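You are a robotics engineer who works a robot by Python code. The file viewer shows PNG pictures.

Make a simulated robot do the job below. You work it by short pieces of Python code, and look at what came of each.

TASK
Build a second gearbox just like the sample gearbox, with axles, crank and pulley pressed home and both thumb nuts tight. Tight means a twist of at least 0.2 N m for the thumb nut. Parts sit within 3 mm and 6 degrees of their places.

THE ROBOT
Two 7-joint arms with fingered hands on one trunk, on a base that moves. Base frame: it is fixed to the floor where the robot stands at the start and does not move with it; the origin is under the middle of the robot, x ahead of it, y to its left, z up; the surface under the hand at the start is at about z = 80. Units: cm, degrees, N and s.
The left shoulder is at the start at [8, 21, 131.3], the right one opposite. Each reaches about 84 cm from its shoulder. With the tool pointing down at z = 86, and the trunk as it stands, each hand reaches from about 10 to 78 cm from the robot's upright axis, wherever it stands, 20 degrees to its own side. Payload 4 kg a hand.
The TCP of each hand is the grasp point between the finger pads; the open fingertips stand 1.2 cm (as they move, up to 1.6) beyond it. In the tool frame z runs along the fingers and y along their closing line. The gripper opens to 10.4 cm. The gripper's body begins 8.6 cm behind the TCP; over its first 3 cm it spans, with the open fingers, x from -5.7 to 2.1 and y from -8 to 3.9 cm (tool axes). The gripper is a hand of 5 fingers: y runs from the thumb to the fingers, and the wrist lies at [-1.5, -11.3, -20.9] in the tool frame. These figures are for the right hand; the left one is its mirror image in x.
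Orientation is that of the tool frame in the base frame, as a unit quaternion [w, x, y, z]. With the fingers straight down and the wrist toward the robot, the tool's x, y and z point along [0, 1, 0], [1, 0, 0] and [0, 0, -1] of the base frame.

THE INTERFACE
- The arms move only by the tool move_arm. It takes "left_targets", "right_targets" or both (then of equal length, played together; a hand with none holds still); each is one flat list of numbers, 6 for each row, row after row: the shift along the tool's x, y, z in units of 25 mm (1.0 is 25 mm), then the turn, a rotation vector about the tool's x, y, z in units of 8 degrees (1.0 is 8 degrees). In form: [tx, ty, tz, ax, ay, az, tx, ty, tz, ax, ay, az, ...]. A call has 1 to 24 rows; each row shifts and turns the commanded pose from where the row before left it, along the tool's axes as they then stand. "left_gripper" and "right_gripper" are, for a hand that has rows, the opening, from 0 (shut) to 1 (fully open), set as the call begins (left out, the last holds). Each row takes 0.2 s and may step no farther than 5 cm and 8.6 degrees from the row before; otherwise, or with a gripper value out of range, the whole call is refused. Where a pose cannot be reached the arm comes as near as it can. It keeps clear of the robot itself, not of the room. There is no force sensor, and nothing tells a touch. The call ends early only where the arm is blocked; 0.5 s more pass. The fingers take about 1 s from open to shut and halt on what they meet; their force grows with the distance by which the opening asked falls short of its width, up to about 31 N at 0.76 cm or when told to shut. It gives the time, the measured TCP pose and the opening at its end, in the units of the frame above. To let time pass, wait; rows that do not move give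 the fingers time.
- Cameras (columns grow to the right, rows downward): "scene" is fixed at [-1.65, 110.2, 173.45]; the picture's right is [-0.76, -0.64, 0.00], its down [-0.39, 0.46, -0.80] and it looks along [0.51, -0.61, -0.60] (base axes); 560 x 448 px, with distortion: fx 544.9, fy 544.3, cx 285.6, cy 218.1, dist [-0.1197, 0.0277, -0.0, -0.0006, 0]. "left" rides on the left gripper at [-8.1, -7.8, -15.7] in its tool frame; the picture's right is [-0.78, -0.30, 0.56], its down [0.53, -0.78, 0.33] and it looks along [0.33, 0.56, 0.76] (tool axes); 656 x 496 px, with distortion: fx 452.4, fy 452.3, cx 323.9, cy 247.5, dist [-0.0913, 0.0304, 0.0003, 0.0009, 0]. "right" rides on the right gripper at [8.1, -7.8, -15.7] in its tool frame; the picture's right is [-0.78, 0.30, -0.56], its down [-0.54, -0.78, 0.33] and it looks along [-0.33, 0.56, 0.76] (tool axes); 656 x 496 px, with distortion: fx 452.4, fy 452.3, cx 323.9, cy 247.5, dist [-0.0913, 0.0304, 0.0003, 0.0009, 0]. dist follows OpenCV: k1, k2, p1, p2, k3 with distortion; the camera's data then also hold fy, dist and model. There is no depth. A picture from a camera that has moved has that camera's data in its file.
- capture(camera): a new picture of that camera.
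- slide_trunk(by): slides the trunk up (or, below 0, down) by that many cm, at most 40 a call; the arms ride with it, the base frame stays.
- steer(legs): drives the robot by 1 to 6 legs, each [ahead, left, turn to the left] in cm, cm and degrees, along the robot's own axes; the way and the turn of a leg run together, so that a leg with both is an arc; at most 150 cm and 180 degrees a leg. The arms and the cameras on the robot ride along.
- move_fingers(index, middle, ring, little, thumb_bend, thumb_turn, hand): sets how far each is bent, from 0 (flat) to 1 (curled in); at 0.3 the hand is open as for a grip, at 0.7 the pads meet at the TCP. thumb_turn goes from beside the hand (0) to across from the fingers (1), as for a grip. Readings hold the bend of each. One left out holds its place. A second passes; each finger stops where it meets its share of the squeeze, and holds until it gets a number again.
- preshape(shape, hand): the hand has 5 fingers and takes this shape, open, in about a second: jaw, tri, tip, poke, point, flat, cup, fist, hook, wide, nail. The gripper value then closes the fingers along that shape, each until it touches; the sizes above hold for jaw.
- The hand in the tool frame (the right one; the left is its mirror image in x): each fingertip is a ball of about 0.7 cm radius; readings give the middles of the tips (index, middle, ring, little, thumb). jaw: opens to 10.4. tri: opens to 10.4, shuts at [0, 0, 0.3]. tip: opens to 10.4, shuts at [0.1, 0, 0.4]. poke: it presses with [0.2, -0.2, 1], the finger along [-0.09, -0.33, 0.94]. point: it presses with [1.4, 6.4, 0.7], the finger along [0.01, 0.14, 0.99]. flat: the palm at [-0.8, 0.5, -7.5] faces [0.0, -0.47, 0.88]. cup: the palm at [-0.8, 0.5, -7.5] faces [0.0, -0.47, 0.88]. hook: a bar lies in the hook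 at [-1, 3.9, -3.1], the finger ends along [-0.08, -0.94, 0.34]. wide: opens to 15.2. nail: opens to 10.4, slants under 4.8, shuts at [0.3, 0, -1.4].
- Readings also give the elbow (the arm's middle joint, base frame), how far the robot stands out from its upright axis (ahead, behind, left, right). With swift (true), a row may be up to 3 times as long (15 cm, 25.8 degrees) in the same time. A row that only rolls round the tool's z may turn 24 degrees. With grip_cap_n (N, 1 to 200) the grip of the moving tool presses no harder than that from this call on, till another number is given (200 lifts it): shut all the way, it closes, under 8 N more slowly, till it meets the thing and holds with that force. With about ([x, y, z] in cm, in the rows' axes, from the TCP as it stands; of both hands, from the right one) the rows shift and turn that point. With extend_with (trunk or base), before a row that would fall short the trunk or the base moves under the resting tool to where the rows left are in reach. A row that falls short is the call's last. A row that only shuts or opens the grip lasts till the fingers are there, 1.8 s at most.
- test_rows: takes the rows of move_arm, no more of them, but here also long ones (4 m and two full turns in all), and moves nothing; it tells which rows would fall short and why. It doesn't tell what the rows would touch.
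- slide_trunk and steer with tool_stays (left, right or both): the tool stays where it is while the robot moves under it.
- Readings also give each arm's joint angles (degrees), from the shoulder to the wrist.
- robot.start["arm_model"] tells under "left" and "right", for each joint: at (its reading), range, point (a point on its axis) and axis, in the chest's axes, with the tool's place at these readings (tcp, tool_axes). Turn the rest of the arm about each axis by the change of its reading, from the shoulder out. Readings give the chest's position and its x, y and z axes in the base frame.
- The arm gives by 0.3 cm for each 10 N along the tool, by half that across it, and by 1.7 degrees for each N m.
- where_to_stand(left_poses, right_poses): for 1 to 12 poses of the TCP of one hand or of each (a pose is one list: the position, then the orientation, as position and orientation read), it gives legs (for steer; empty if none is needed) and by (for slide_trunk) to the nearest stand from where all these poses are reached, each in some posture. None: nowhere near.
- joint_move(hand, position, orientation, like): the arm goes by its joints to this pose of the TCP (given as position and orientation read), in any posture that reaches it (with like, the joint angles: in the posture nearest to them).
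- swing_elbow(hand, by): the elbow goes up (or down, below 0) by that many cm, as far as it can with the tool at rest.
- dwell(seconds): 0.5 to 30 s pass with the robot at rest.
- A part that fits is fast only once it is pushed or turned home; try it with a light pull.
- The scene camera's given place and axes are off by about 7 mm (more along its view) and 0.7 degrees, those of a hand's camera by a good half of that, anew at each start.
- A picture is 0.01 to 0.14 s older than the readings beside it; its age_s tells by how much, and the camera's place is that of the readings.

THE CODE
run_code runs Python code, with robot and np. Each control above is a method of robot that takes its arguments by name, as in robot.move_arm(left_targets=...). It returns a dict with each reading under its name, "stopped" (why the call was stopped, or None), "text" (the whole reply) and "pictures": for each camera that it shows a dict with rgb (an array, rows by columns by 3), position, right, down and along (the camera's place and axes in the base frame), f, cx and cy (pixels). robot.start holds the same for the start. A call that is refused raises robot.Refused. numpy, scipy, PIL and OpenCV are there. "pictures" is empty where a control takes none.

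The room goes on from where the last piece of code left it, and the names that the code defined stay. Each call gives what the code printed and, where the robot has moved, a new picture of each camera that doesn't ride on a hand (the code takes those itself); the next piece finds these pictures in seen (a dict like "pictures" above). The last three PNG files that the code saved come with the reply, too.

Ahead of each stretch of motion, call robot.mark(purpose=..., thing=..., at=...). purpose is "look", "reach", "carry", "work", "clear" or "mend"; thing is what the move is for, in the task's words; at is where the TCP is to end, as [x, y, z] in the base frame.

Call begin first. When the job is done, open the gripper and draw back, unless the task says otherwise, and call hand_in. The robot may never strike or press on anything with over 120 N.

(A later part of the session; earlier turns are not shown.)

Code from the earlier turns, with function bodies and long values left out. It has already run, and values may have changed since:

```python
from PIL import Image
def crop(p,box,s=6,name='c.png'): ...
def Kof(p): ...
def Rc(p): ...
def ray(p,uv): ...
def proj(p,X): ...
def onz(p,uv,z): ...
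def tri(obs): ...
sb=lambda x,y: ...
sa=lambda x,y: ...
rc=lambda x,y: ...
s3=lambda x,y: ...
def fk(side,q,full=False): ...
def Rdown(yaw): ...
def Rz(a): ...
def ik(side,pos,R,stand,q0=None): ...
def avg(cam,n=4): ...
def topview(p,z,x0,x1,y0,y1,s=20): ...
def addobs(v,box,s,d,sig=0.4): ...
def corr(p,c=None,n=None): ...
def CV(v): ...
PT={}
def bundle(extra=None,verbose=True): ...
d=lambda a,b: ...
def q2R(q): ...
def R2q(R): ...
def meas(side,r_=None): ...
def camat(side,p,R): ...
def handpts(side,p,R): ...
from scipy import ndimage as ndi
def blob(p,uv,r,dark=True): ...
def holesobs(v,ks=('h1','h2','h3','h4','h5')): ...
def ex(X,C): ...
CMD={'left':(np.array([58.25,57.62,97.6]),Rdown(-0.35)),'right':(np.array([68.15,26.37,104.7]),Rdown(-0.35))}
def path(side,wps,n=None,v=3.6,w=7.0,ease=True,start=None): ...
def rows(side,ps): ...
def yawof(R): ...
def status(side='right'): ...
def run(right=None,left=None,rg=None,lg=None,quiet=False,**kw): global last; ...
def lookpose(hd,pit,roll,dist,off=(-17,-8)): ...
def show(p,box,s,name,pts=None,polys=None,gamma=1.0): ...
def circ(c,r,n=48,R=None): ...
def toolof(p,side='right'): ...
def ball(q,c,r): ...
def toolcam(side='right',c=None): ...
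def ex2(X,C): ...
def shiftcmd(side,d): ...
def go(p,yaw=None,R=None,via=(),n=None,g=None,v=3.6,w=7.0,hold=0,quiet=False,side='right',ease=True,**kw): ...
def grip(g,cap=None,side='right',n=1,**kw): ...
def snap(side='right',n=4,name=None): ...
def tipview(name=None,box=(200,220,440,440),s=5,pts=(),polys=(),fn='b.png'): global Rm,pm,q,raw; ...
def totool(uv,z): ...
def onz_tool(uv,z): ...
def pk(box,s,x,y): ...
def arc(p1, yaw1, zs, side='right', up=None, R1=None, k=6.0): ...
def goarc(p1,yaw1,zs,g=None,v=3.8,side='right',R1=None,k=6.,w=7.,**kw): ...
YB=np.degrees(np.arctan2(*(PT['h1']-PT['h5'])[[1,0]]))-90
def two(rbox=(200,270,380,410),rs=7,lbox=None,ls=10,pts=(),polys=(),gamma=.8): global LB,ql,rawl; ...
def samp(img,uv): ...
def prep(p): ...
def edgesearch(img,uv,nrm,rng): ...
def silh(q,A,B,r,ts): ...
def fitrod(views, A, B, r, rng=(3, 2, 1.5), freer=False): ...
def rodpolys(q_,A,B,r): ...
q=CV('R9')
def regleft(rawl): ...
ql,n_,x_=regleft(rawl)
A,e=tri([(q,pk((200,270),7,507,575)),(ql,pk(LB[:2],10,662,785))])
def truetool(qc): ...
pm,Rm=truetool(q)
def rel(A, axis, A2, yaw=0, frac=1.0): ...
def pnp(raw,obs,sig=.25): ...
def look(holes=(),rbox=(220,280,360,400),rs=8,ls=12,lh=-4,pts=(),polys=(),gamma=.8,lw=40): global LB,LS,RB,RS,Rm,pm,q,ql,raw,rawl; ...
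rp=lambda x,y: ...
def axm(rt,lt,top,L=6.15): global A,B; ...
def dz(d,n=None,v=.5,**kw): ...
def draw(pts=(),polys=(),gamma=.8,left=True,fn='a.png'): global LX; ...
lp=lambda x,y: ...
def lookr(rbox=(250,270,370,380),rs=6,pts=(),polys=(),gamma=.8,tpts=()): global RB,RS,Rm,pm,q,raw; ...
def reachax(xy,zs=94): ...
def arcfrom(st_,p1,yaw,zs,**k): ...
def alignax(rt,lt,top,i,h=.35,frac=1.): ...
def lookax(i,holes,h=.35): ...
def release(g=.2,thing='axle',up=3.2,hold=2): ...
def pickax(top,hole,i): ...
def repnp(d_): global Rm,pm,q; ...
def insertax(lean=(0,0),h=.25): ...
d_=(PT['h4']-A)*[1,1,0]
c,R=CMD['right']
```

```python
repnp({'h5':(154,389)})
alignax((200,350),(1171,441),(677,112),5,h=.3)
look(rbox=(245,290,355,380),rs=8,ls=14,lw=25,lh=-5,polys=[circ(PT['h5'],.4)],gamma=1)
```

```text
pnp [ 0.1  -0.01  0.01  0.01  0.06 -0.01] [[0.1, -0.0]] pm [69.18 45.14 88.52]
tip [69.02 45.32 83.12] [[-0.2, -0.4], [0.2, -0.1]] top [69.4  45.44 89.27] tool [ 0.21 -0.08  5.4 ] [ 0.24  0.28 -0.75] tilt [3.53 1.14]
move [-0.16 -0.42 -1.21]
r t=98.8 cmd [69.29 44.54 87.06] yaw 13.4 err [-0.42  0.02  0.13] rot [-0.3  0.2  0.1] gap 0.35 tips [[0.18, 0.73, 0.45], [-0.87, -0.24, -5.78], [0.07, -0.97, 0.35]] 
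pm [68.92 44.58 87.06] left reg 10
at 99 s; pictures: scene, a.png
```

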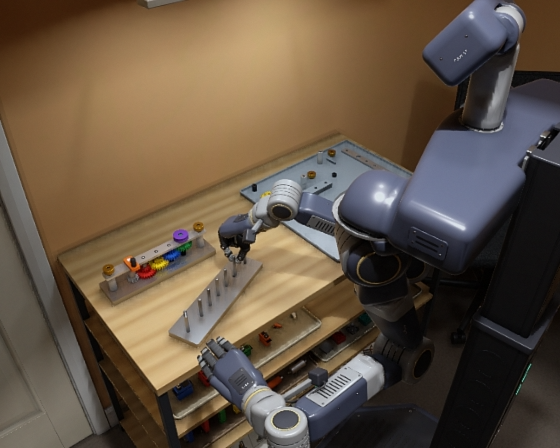

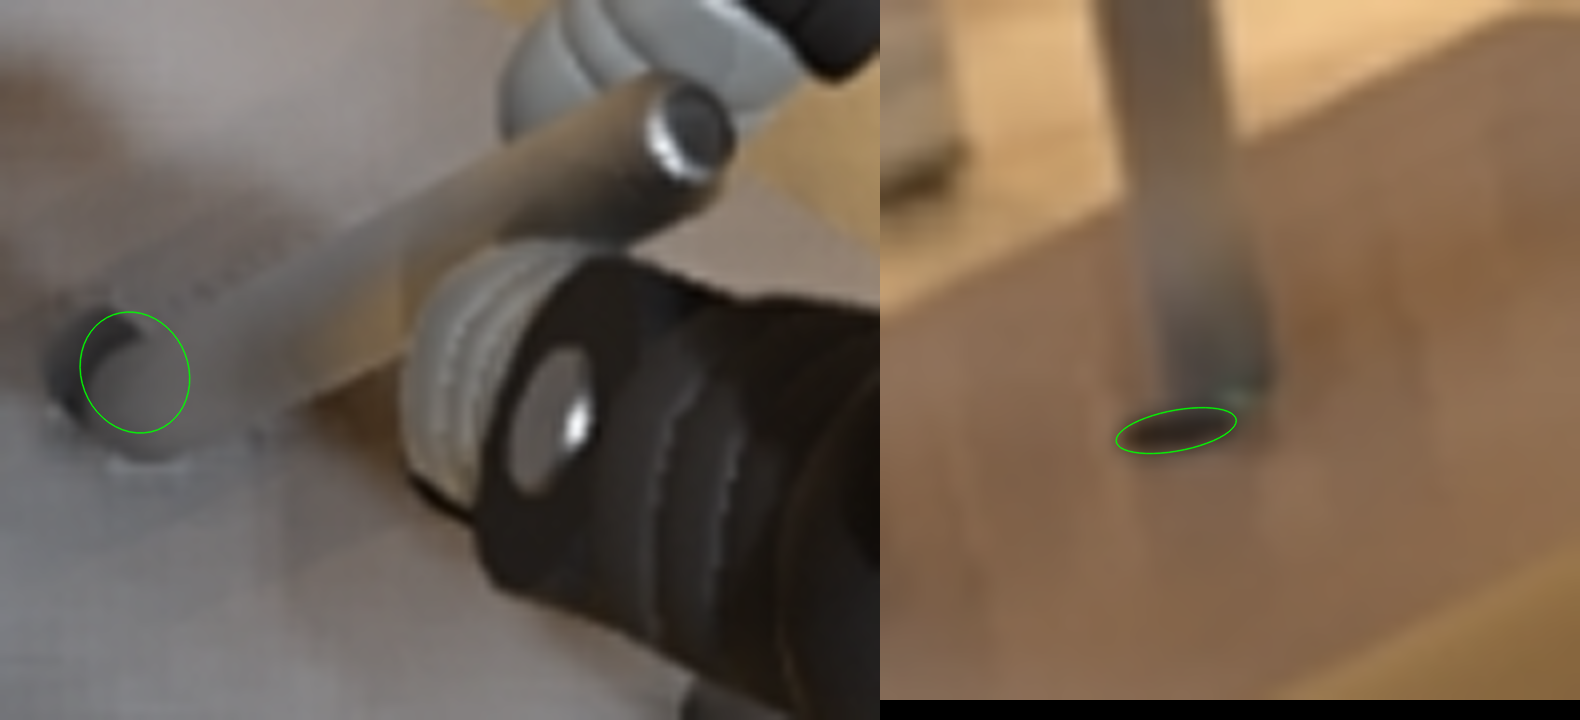

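```python
repnp({'h5':(112,366)})
alignax((149,400),(1214,388),(692,129),5,h=.22,frac=0)
look(rbox=(245,290,355,380),rs=8,ls=14,lw=25,lh=-5,polys=[circ(PT['h5'],.4)],gamma=1)
```

```text
pnp [ 0.12  0.03  0.   -0.02  0.06 -0.01] [[0.1, 0.0]] pm [68.96 44.46 87.12]
tip [69.06 44.75 81.88] [[-0.0, -0.1], [0.0, -0.0]] top [69.02 44.81 88.03] tool [ 0.25 -0.15  5.25] [ 0.33  0.19 -0.89] tilt [-0.35  0.59]
move [ 0.14  0.26 -0.04]
r t=99.5 cmd [69.43 44.8  87.02] yaw 13.4 err [-0.33 -0.09  0.12] rot [-0.3  0.2  0.1] gap 0.35 tips [[0.18, 0.73, 0.45], [-0.87, -0.24, -5.78], [0.07, -0.97, 0.35]] 
pm [69.27 44.73 87.11] left reg 10
at 100 s; pictures: scene, a.png
```

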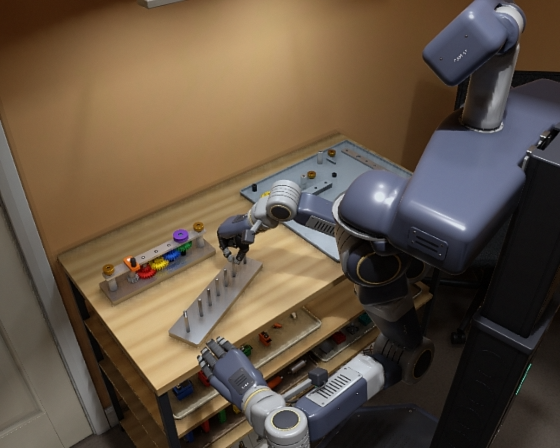

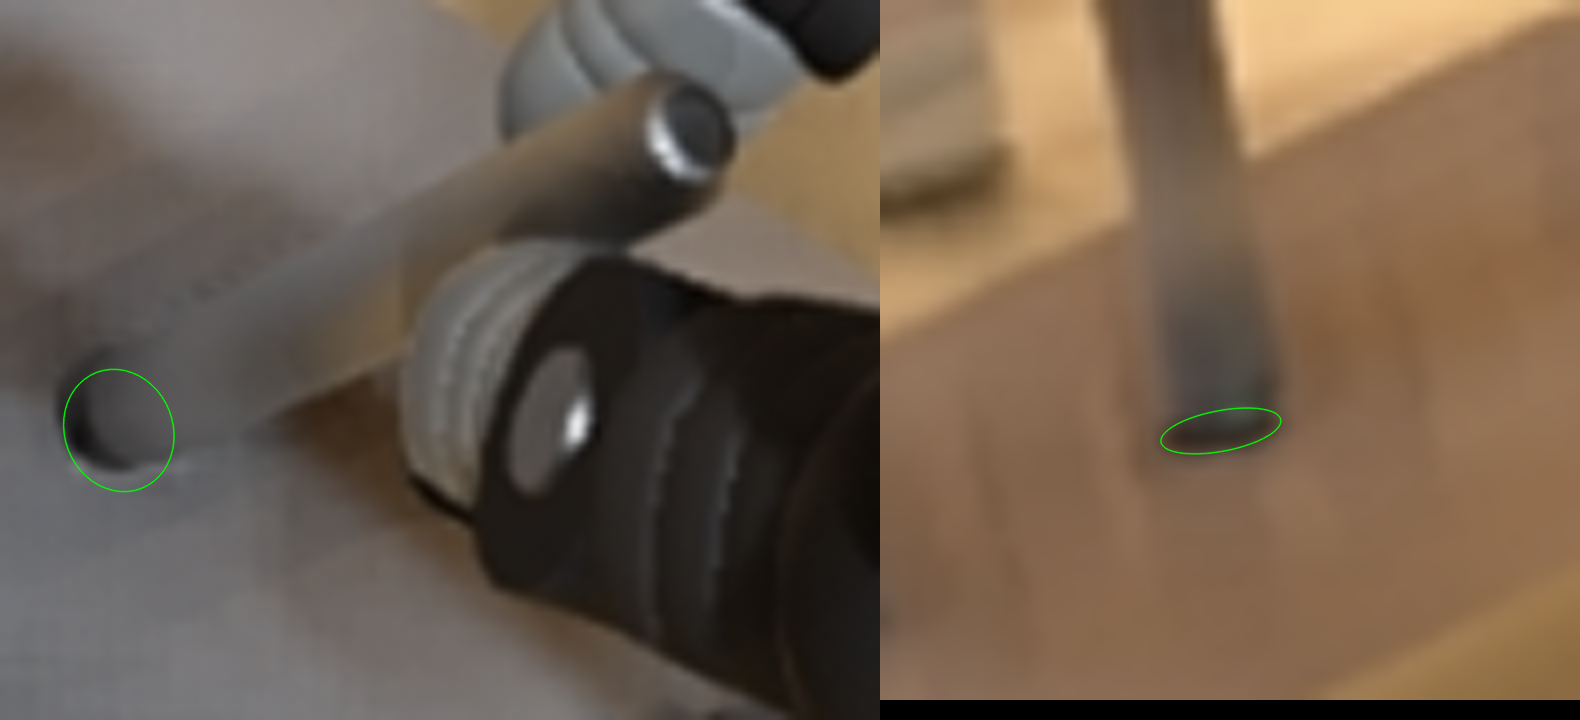

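```python
repnp({'h5':(114,412)});axm((147,398),(1224,400),(692,129));d_=(PT['h5']-A)*[1,1,0];print(A-PT['h5'])
c,R=CMD['right'];robot.mark(purpose='work',thing='axle',at=(c+d_-[0,0,1.3]).tolist())
run(right=[(c+d_,R),(c+d_-[0,0,.2],R),(c+d_-[0,0,.42],R),(c+d_-[0,0,.65],R)])
ez=toolof(avg('right',1)[0])[0][2]/2+meas('right')[0][2]/2-CMD['right'][0][2];print(ez)
if ez<.25: dz(-.65,n=3)
look(rbox=(245,290,355,380),rs=6,ls=10,lw=25,lh=-4,polys=[circ(PT['h5'],.4)],gamma=1)
```

```text
pnp [ 0.02  0.09 -0.01 -0.05  0.02 -0.01] [[0.0, 0.1]] pm [69.21 44.64 87.1 ]
tip [69.34 44.9  81.77] [[0.2, 0.5], [-0.3, 0.0]] top [69.33 44.96 87.92] tool [ 0.21 -0.14  5.33] [ 0.28  0.24 -0.81] tilt [-0.1   0.54]
[ 0.14 -0.11  0.15]
r t=100.6 cmd [69.28 44.91 86.37] yaw 13.4 err [-0.27 -0.03  0.03] rot [-0.3  0.2  0.1] gap 0.35 tips [[0.18, 0.73, 0.45], [-0.87, -0.24, -5.78], [0.07, -0.97, 0.35]] 
0.09784461066362837
r t=101.5 cmd [69.28 44.91 85.72] yaw 13.4 err [-0.07  0.09  0.2 ] rot [-0.2  0.1  0.1] gap 0.35 tips [[0.18, 0.73, 0.45], [-0.87, -0.24, -5.78], [0.07, -0.97, 0.35]] 
pm [68.95 45.01 85.88] left reg 10
at 101 s; pictures: scene, a.png
```

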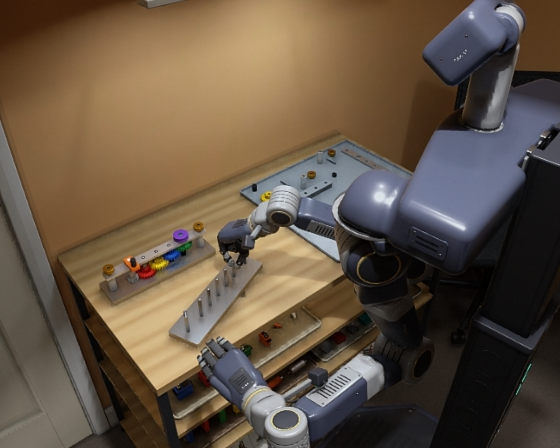

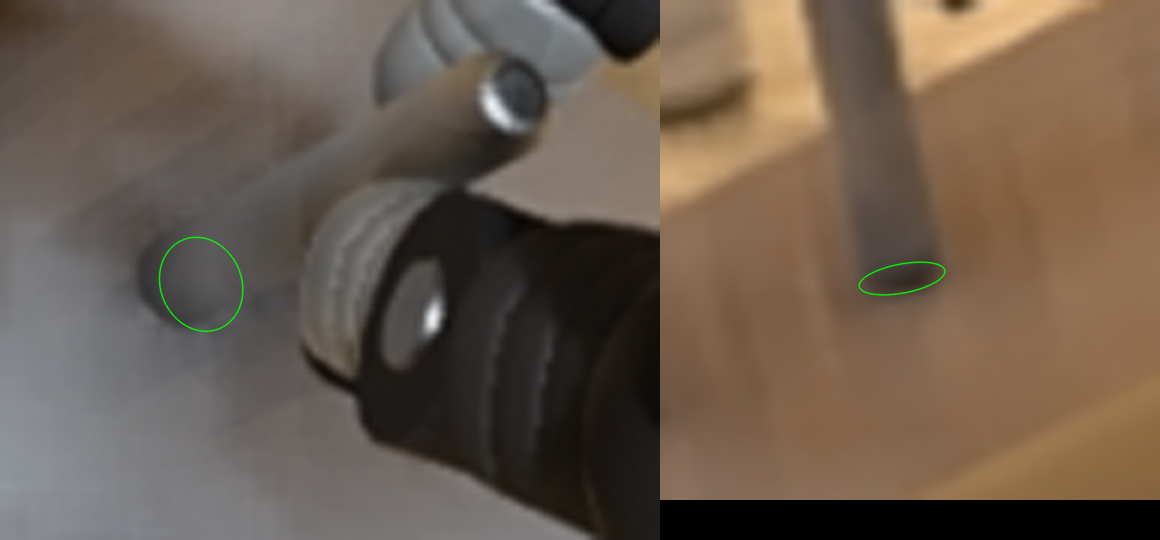

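```python
release(up=4.6)
last=robot.preshape(shape='poke',hand='right');print(last['right_fingertips'],last['right_bend'])
look(rbox=(150,150,420,420),rs=3,pts=[PT['h%d'%i]+[0,0,5] for i in range(1,6)])
LB=(370,110,560,260);LS=8
show(ql,LB,LS,'b.png',proj(ql,[PT['h%d'%i]+[0,0,z] for i in range(1,6) for z in (0,5)]));
```

```text
r t=104.5 cmd [69.28 44.91 90.32] yaw 13.4 err [-0.11  0.09 -0.05] rot [-0.3  0.2  0.2] gap 2.13 tips [[0.03, 1.73, 0.44], [-0.76, -0.39, -4.66], [0.0, -1.84, 0.31]] 
[[0.13, 0.29, 0.37], [-0.91, -0.38, -4.45], [-2.46, -0.76, -4.92], [-3.79, -0.91, -5.65], [1.33, -0.01, -3.81]] [0.7, 0.91, 0.91, 0.93, 1.0, 0.91]
pm [69.19 44.99 90.25] left reg 10
at 106 s; pictures: scene, a.png, b.png
```

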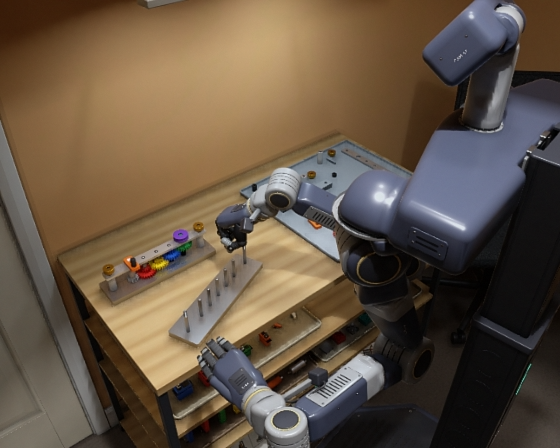

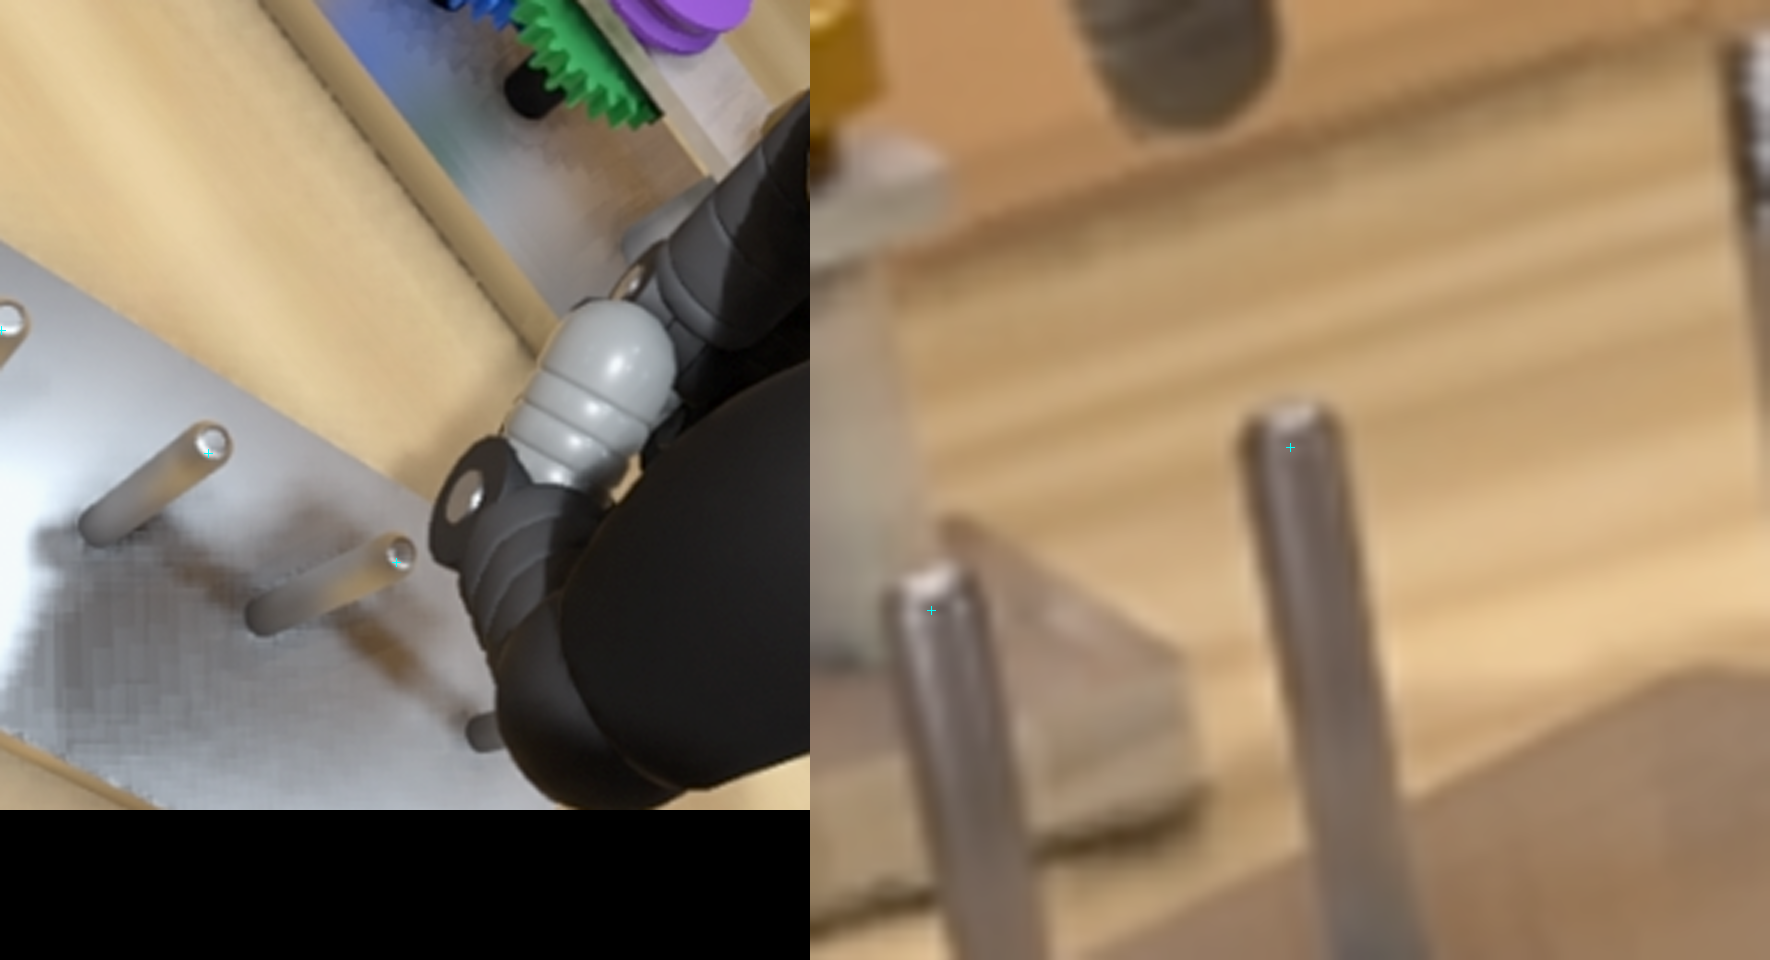

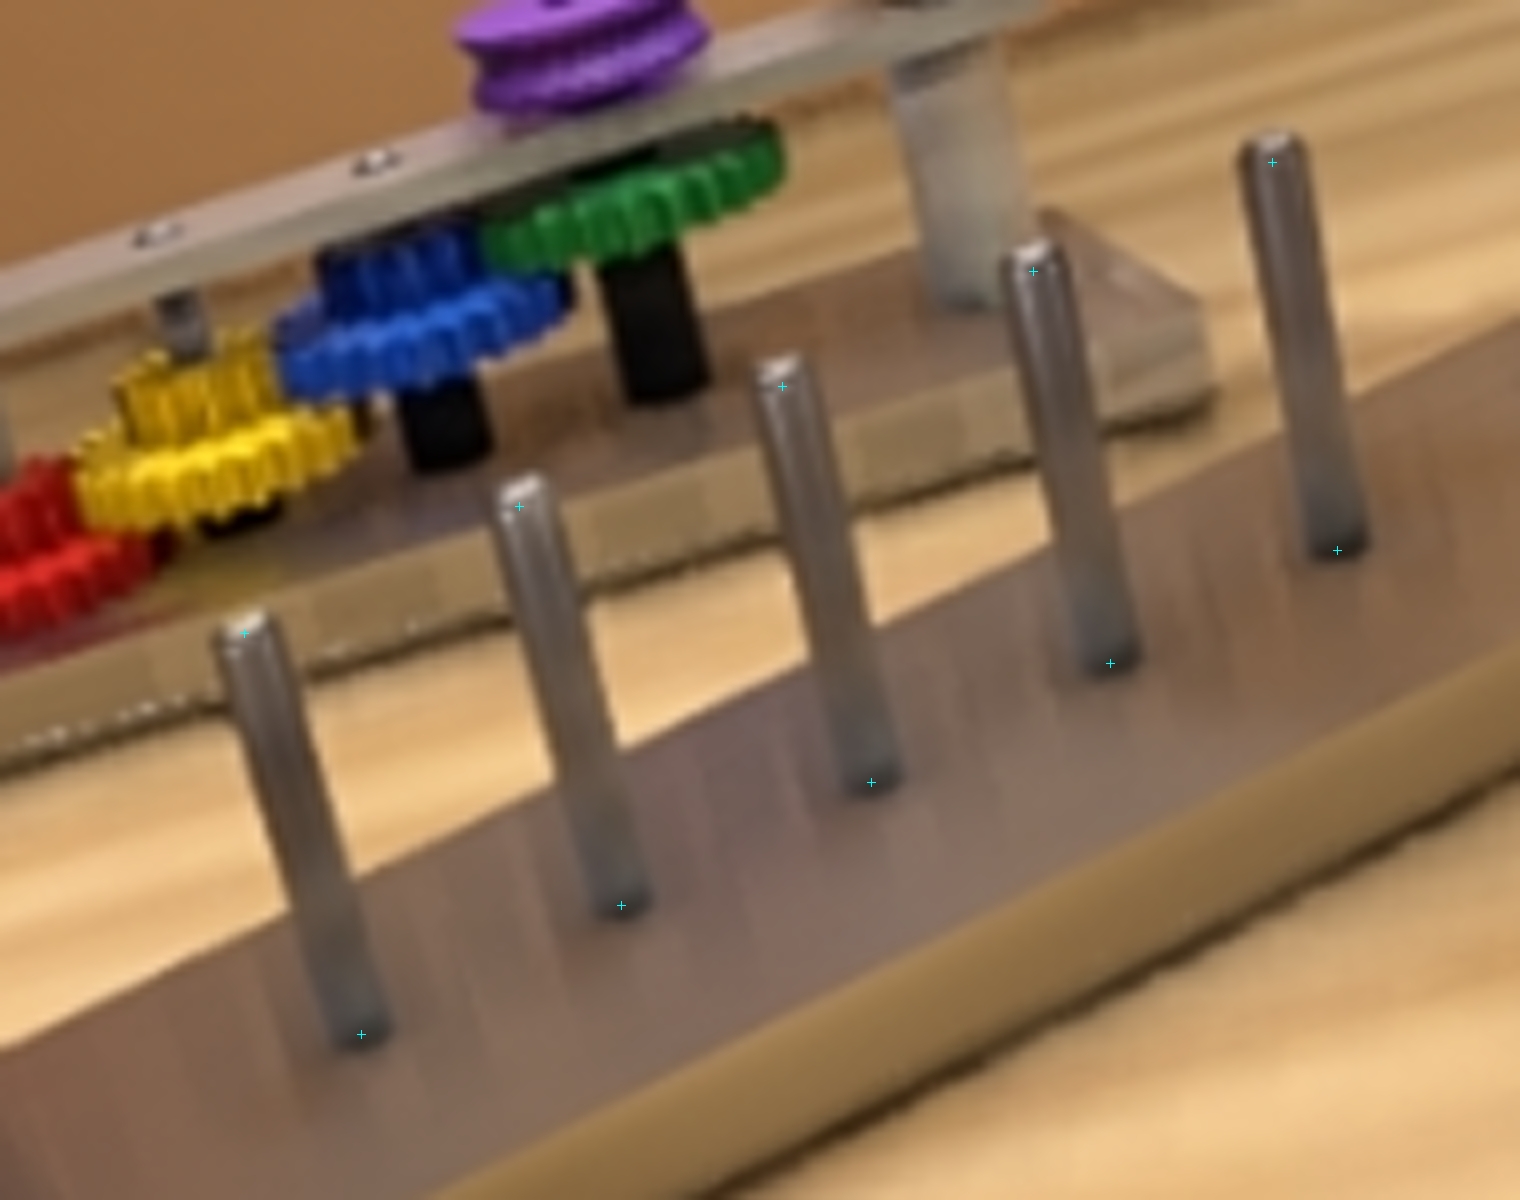

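```python
def axtops(ql_,guess=5.1):
    # height of each axle top from the left camera: sub-pixel upper edge along the axis
    img=prep(ql_);out=[]
    for i in range(1,6):
        h=PT['h%d'%i];zs=np.arange(guess-.5,guess+.6,.02);e=0
        for o in (-.12,0,.12):
            uv=proj(ql_,h+np.outer(zs,[0,0,1])+o*np.array([.35,.94,0]));v=samp(img,uv);e=e+(v[:,0]-v[:,2])/v.sum(1)
        g=np.gradient(ndi.gaussian_filter1d(e,2));k=g.argmax();w=np.clip(g-g[k]*.5,0,None)*(abs(zs-zs[k])<.25);out.append((w*zs).sum()/w.sum()-.1)
    return np.array(out)
print(axtops(ql));AXL0=ql
TIP=np.array([.15,.2,.37])
def pmean():
    return (toolof(avg('right',1)[0])[0]+meas('right')[0])/2
err=pmean()-CMD['right'][0];print(err)
Rp=Rdown(YB);tp=PT['h5']+[0,0,5.25+.7+.15]-Rp@TIP-err
robot.mark(purpose='reach',thing='axle',at=tp.tolist())
go(tp,YB,v=1.2);print(last['right_fingertips'])
look(rbox=(200,250,380,400),rs=4,lw=25,ls=12,lh=-1,pts=[PT['h5']+[0,0,5.25]])
c_=pm+Rm@np.array(last['right_fingertips'][0]);print(c_-PT['h5'])
draw(pts=[PT['h5']+[0,0,5.25],c_],polys=[circ(c_,.7,R=Rc(ql))])
```

```text
[5.17 5.26 5.26 5.23 5.25]
[-0.11  0.09 -0.06]
r t=106.9 cmd [69.15 44.73 88.15] yaw 13.4 err [-0.37  0.05 -0.2 ] rot [-0.3  0.1  0.2] gap 0.0 tips [[0.22, 0.12, 0.32], [-0.9, -0.42, -4.68], [0.6, -0.33, -4.1]] 
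[[0.22, 0.12, 0.32], [-0.9, -0.42, -4.68], [-2.5, -0.75, -5.52], [-3.65, -0.85, -6.1], [0.6, -0.33, -4.1]]
pm [68.85 44.73 88.01] left reg 10
[-0.28 -0.04  6.07]
at 107 s; pictures: scene, a.png
```

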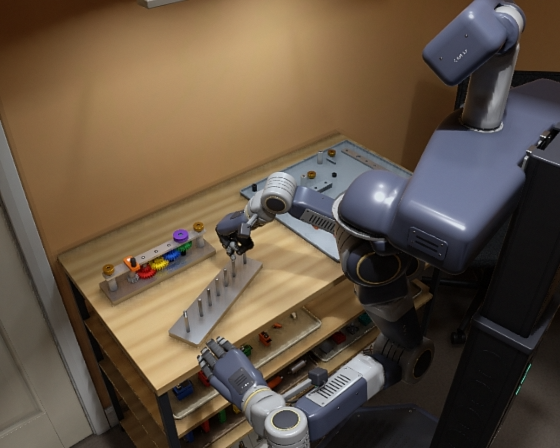

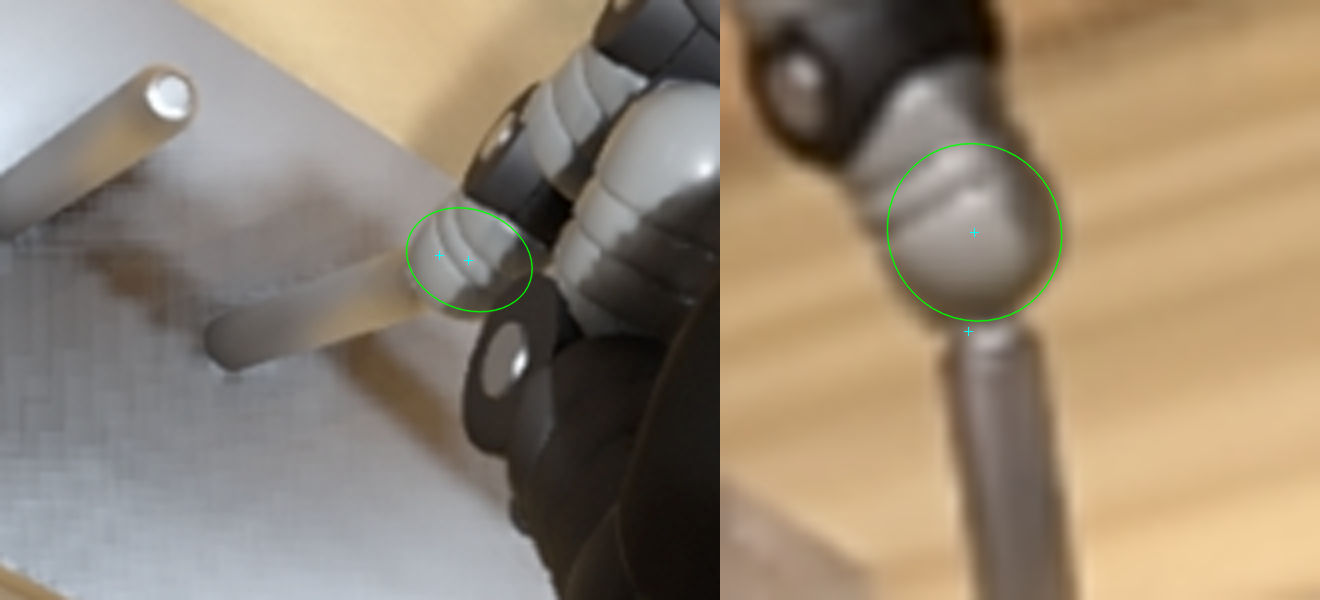

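```python
c,R=CMD['right'];d_=np.array([.28,-.03,0])
robot.mark(purpose='work',thing='axle',at=(c+d_-[0,0,1.1]).tolist())
run(right=[(c+d_+[0,0,.1],R)]+[(c+d_-[0,0,z],R) for z in (.1,.35,.6,.85,1.1)]);print(last['right_fingertips'])
look(rbox=(200,250,380,400),rs=4,lw=25,ls=12,lh=-1)
c_=pm+Rm@np.array(last['right_fingertips'][0]);print(c_-PT['h5'])
draw(pts=[PT['h5']+[0,0,5.25],PT['h5']+[0,0,5.],c_],polys=[circ(c_,.7,R=Rc(ql))])
```

```text
r t=108.6 cmd [69.43 44.7  87.05] yaw 13.4 err [-0.11  0.18  0.63] rot [-0.  -0.4  0.2] gap 0.0 tips [[0.33, -0.09, 0.3], [-0.9, -0.42, -4.68], [0.6, -0.33, -4.1]] 
[[0.33, -0.09, 0.3], [-0.9, -0.42, -4.68], [-2.5, -0.75, -5.52], [-3.65, -0.85, -6.1], [0.6, -0.33, -4.1]]
pm [69.34 44.74 87.75] left reg 9
[-0.02  0.03  5.83]
at 109 s; pictures: scene, a.png
```

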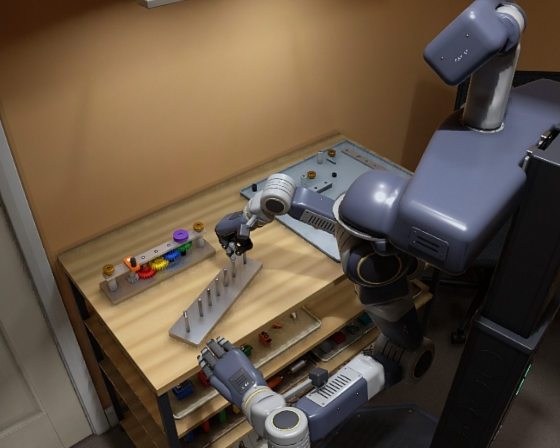

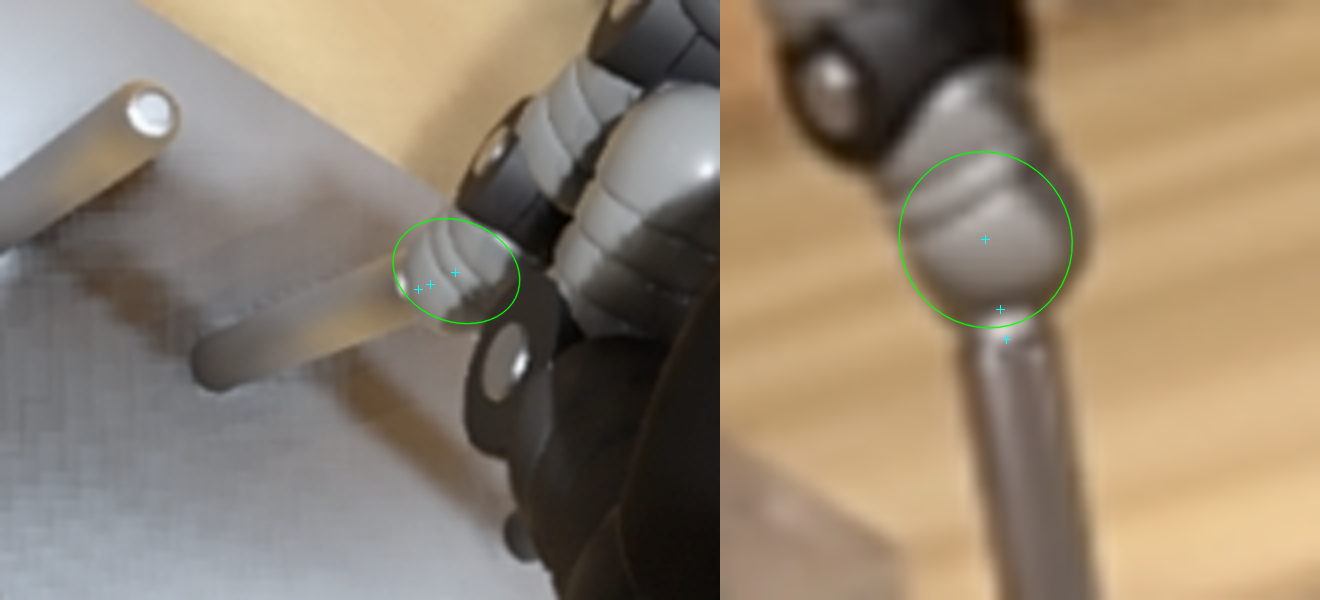

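```python
prevL=ql
go(CMD['right'][0]+[.05,0,-.7],n=3,ease=False);print(last['right_fingertips'])
look(rbox=(200,250,380,400),rs=4,lw=25,ls=12,lh=-1)
c_=pm+Rm@np.array(last['right_fingertips'][0]);print(c_-PT['h5'])
draw(pts=[PT['h5']+[0,0,5.25],PT['h5']+[0,0,5.],c_],polys=[circ(c_,.7,R=Rc(ql))])
```

```text
r t=109.7 cmd [69.48 44.7  86.35] yaw 13.4 err [0.02 0.09 1.25] rot [ 0.3 -0.9  0.1] gap 0.0 tips [[0.21, -0.22, 0.15], [-0.9, -0.42, -4.68], [0.58, -0.42, -4.12]] 
[[0.21, -0.22, 0.15], [-0.9, -0.42, -4.68], [-2.5, -0.75, -5.52], [-3.65, -0.85, -6.1], [0.58, -0.42, -4.12]]
pm [69.45 44.73 87.53] left reg 9
[-0.01 -0.13  5.76]
at 110 s; pictures: scene, a.png
```

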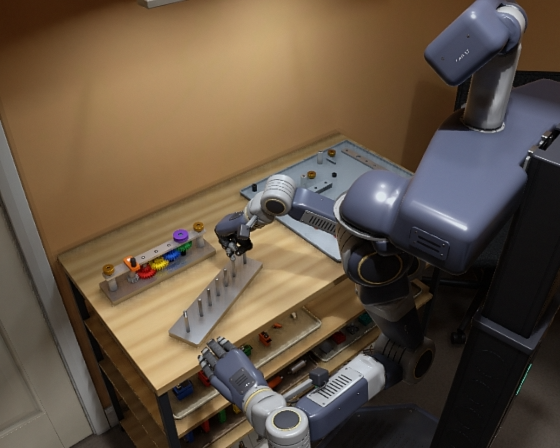

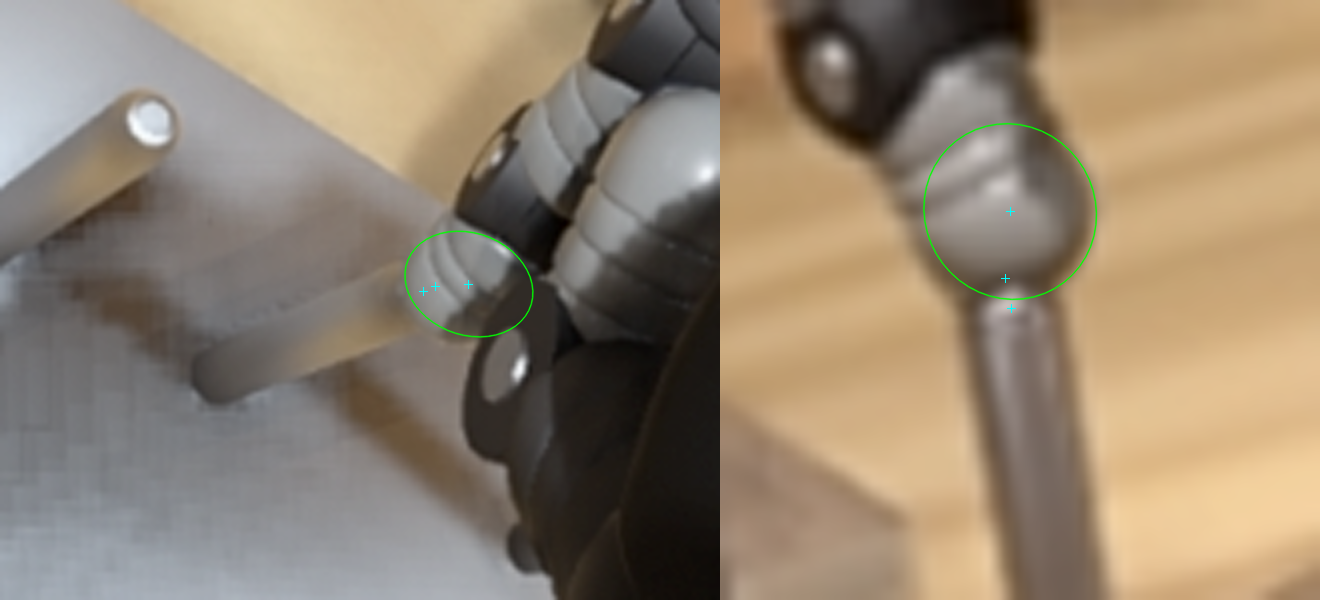

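```python
PK0=np.array([69.43,44.72,0])-PT['h5']*[1,1,0]
def press(i,zp=86.55):
    c,R=CMD['right'];t=PT['h%d'%i]*[1,1,0]+PK0
    robot.mark(purpose='work',thing='axle',at=(t+[0,0,zp]).tolist())
    c0=c*[1,1,0]
    ps=[c0+[0,0,87.6],c0+[0,0,88.7],.65*c0+.35*t+[0,0,89.1],.15*c0+.85*t+[0,0,89.0],t+[0,0,88.6],t+[0,0,88.3]]+[t+[0,0,z] for z in np.linspace(88.05,zp,5)]
    run(right=[(p,R) for p in ps]);c_=pmean()+meas('right')[1]@np.array(last['right_fingertips'][0]);print(i,c_-PT['h%d'%i])
press(4)
look(rbox=(200,250,380,400),rs=3,lw=25,ls=9,lh=-1,pts=[PT['h4']+[0,0,5.25],PT['h4']+[0,0,5.]]);print(axtops(ql))
```

```text
r t=112.4 cmd [68.59 48.22 86.55] yaw 13.4 err [-0.02  0.27  1.12] rot [ 0.3 -0.9  0.1] gap 0.0 tips [[0.21, -0.22, 0.15], [-0.9, -0.42, -4.68], [0.65, -0.27, -4.09]] 
4 [-0.06  0.12  5.95]
pm [68.54 48.46 87.76] left reg 8
[5.17 5.29 5.27 5.15 5.13]
at 112 s; pictures: scene, a.png
```

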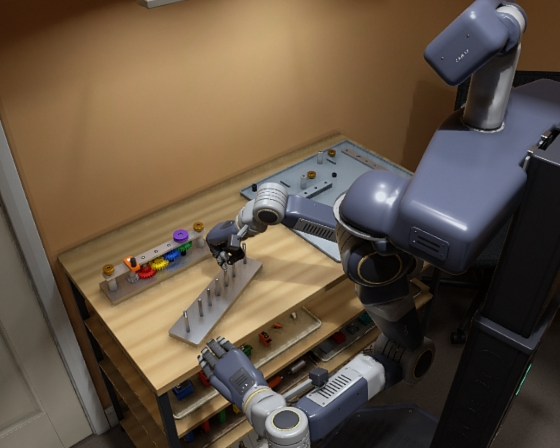

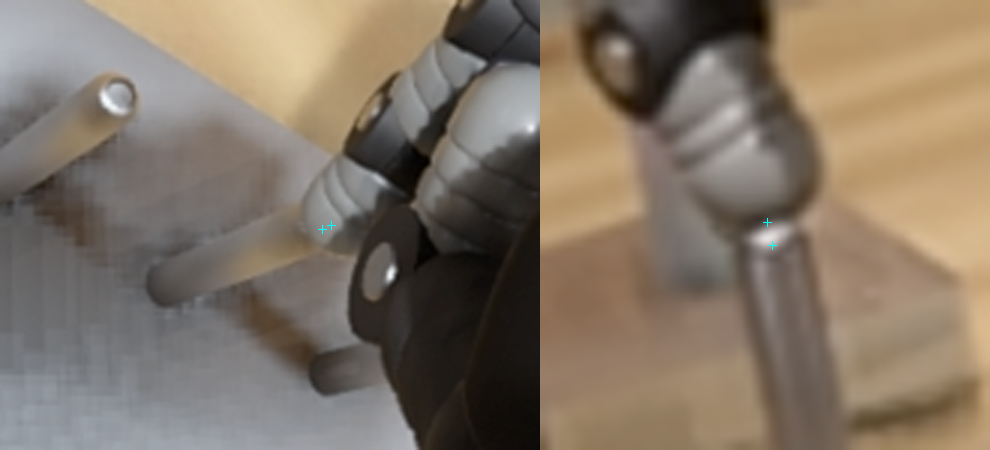

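```python
PK0=PK0+[.05,-.06,0]
for i in (3,2,1): press(i)
c,R=CMD['right'];robot.mark(purpose='clear',thing='axle',at=(c+[0,0,4.2]).tolist());dz(4.2,n=4)
look(rbox=(150,200,420,470),rs=2,lw=25,ls=9,lh=-3);print(axtops(ql))
show(ql,(370,110,560,260),6,'b.png',proj(ql,[PT['h%d'%i]+[0,0,z] for i in range(1,6) for z in (0,5.13)]));
```

```text
r t=115.1 cmd [67.8  51.66 86.55] yaw 13.4 err [-0.09  0.26  1.15] rot [ 0.3 -0.9  0.1] gap 0.0 tips [[0.21, -0.22, 0.15], [-0.9, -0.42, -4.68], [0.65, -0.27, -4.09]] 
3 [-0.1   0.02  5.9 ]
r t=117.6 cmd [66.97 55.17 86.55] yaw 13.4 err [0.07 0.3  1.03] rot [ 0.2 -0.6  0. ] gap 0.0 tips [[0.26, -0.24, 0.19], [-0.9, -0.42, -4.68], [0.58, -0.37, -4.08]] 
2 [0.03 0.13 5.78]
r t=120.1 cmd [66.13 58.67 86.55] yaw 13.4 err [ 0.13 -0.04  1.1 ] rot [ 0.2 -0.6  0. ] gap 0.0 tips [[0.3, -0.18, 0.21], [-0.9, -0.42, -4.68], [0.59, -0.3, -4.11]] 
1 [ 0.13 -0.06  5.83]
r t=121.3 cmd [66.13 58.67 90.75] yaw 13.4 err [-0.3  -0.08  0.03] rot [-0.3  0.2  0.2] gap 0.0 tips [[0.15, 0.01, 0.31], [-0.9, -0.42, -4.68], [0.59, -0.3, -4.11]] 
pm [65.7  58.6  90.89] left reg 10
[5.16 5.15 5.14 5.15 5.12]
at 121 s; pictures: scene, a.png, b.png
```

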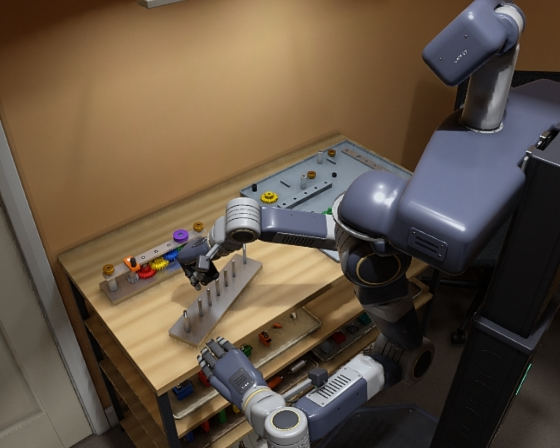

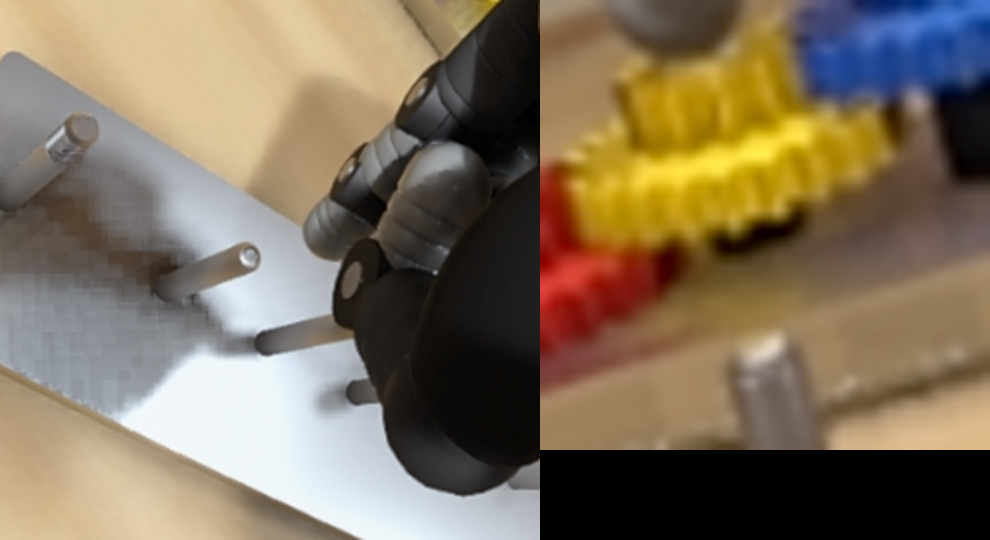

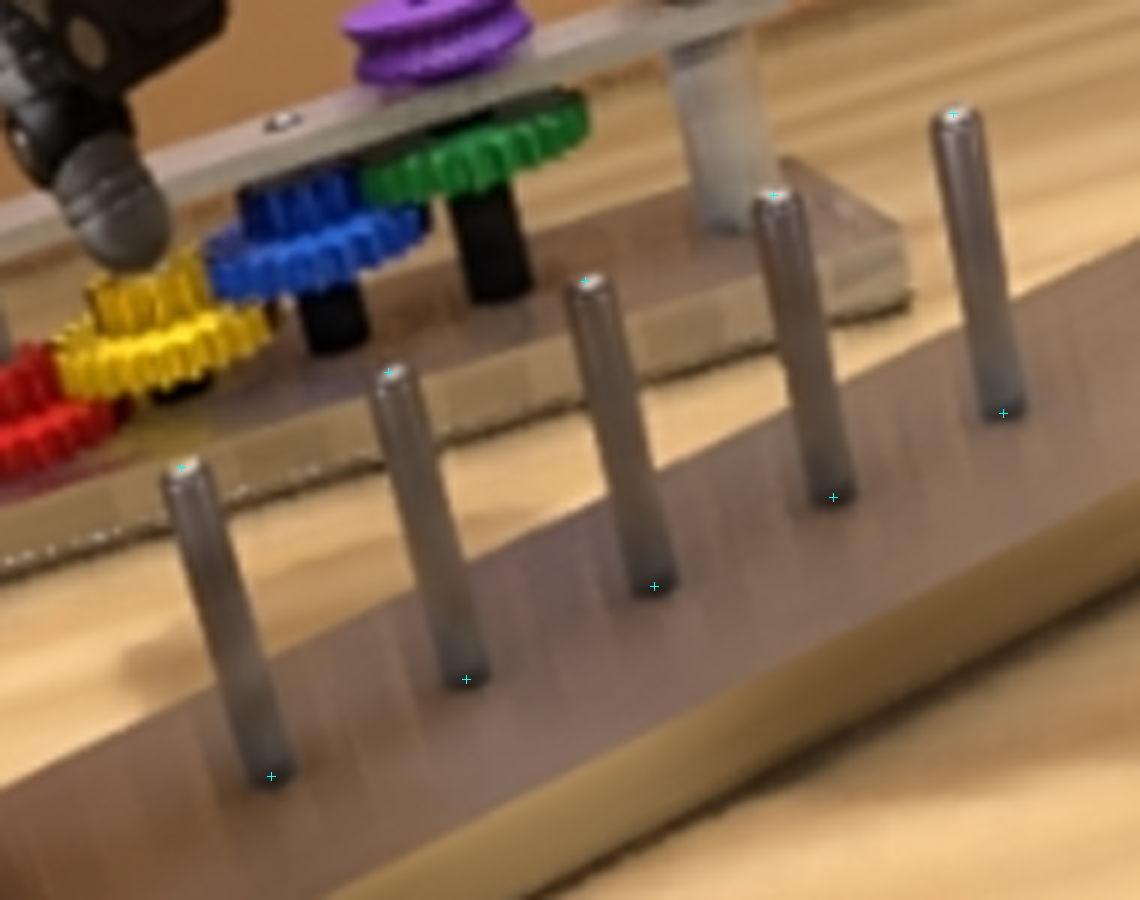

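```python
last=robot.preshape(shape='tip',hand='right')
ERRB=np.array([-.28,.05,0])
def pulltest(i,first=False):
    c,R=CMD['right'];t=PT['h%d'%i]*[1,1,0]-ERRB-R@[.05,.05,0]
    robot.mark(purpose='reach',thing='axle',at=(t+[0,0,86.2]).tolist())
    if first: run(right=[(p,R) for p in [t+[0,0,90.5],t+[0,0,90.2],t+[0,0,89.8],t+[0,0,89.4],t+[0,0,89.1],t+[0,0,88.8],t+[0,0,88.3],t+[0,0,87.4],t+[0,0,86.6],t+[0,0,86.2]]],rg=.2,quiet=True)
    else:
        # the open pinch passes along the row on both sides of the axles
        run(right=[(c+(t+[0,0,86.2]-c)*f,R) for f in (0,0,.15,.5,.85,1)],rg=.2,quiet=True)
    robot.mark(purpose='work',thing='axle',at=(t+[0,0,86.6]).tolist())
    grip(0,cap=2.5,quiet=True);g0=last['right_finger_gap']
    dz(.4,n=2,quiet=True);status()
    look(rbox=(245,270,375,380),rs=3,lw=30,ls=6,lh=-2.5,pts=[PT['h%d'%i]+[0,0,5.14]],polys=[circ(PT['h%d'%i],.4)])
    return show(q,RB,3,None,proj(q,[PT['h%d'%i]+[0,0,5.14]]),[proj(q,circ(PT['h%d'%i],.4))],gamma=.8)
pulltest(1,True);
```

```text
r t=126.8 cmd [66.09 58.9  86.6 ] yaw 13.4 err [-0.36  0.05 -0.21] rot [-0.3  0.1  0. ] gap 0.0 tips [[0.12, 0.83, 0.46], [-0.94, -0.39, -5.11], [0.09, -0.98, 0.25]] 
pm [65.69 58.92 86.38] left reg 10
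at 127 s; pictures: scene, a.png
```

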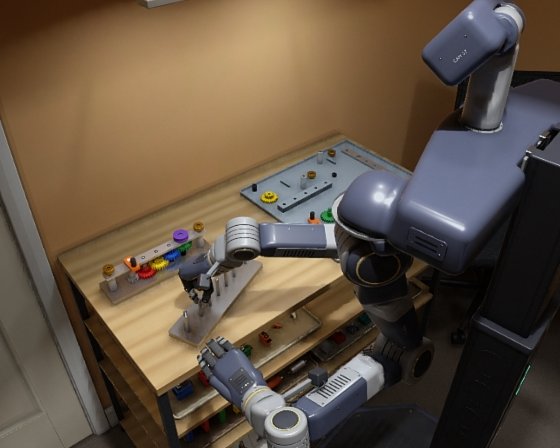

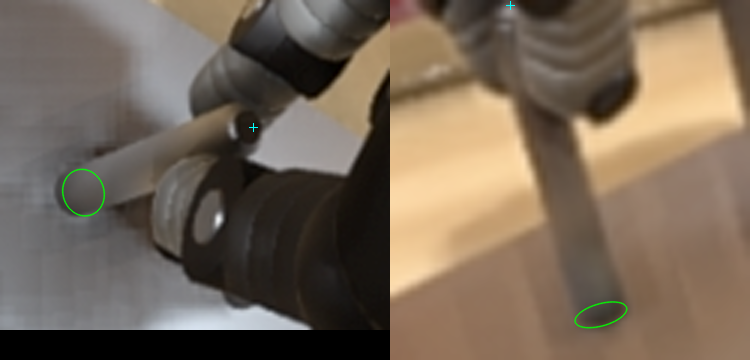

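```python
ims=[pulltest(i) for i in (2,3,4,5)]
Image.fromarray(np.hstack(ims)).save('a.png')
release(up=4.0,hold=1)
look(rbox=(150,200,420,470),rs=2,lw=25,ls=9,lh=-3);print(axtops(ql));Image.fromarray(np.hstack(ims)).save('a.png')
```

```text
r t=131.4 cmd [66.92 55.4  86.6 ] yaw 13.4 err [-0.33  0.06 -0.35] rot [-0.3  0.1  0.1] gap 0.55 tips [[0.11, 0.95, 0.33], [-0.88, -0.3, -5.2], [0.0, -1.09, 0.34]] 
pm [66.66 55.44 86.36] left reg 10
r t=135.9 cmd [67.76 51.9  86.6 ] yaw 13.4 err [-0.24 -0.02 -0.3 ] rot [-0.3  0.1  0.1] gap 0.23 tips [[0.14, 0.82, 0.55], [-0.74, -0.28, -5.27], [0.03, -1.09, 0.35]] 
pm [67.53 51.89 86.3 ] left reg 9
r t=140.5 cmd [68.6 48.4 86.6] yaw 13.4 err [-0.25 -0.09 -0.27] rot [-0.3  0.1  0.1] gap 0.44 tips [[0.11, 0.93, 0.4], [-0.83, -0.31, -5.16], [0.0, -0.99, 0.29]] 
pm [68.36 48.22 86.49] left reg 9
r t=145.1 cmd [69.44 44.9  86.6 ] yaw 13.4 err [-0.3  -0.1  -0.29] rot [-0.3  0.1  0.1] gap 0.18 tips [[0.04, 0.76, 0.49], [-0.85, -0.39, -5.22], [0.08, -1.09, 0.28]] 
pm [69.16 45.   86.24] left reg 9
r t=147.6 cmd [69.44 44.9  90.6 ] yaw 13.4 err [-0.25  0.16 -0.04] rot [-0.3 -0.   0.1] gap 2.04 tips [[0.04, 1.79, 0.4], [-0.86, -0.36, -4.71], [-0.03, -1.9, 0.36]] 
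pm [69.24 45.   90.6 ] left reg 10
[5.16 5.15 5.14 5.13 5.12]
at 148 s; pictures: scene, a.png
```

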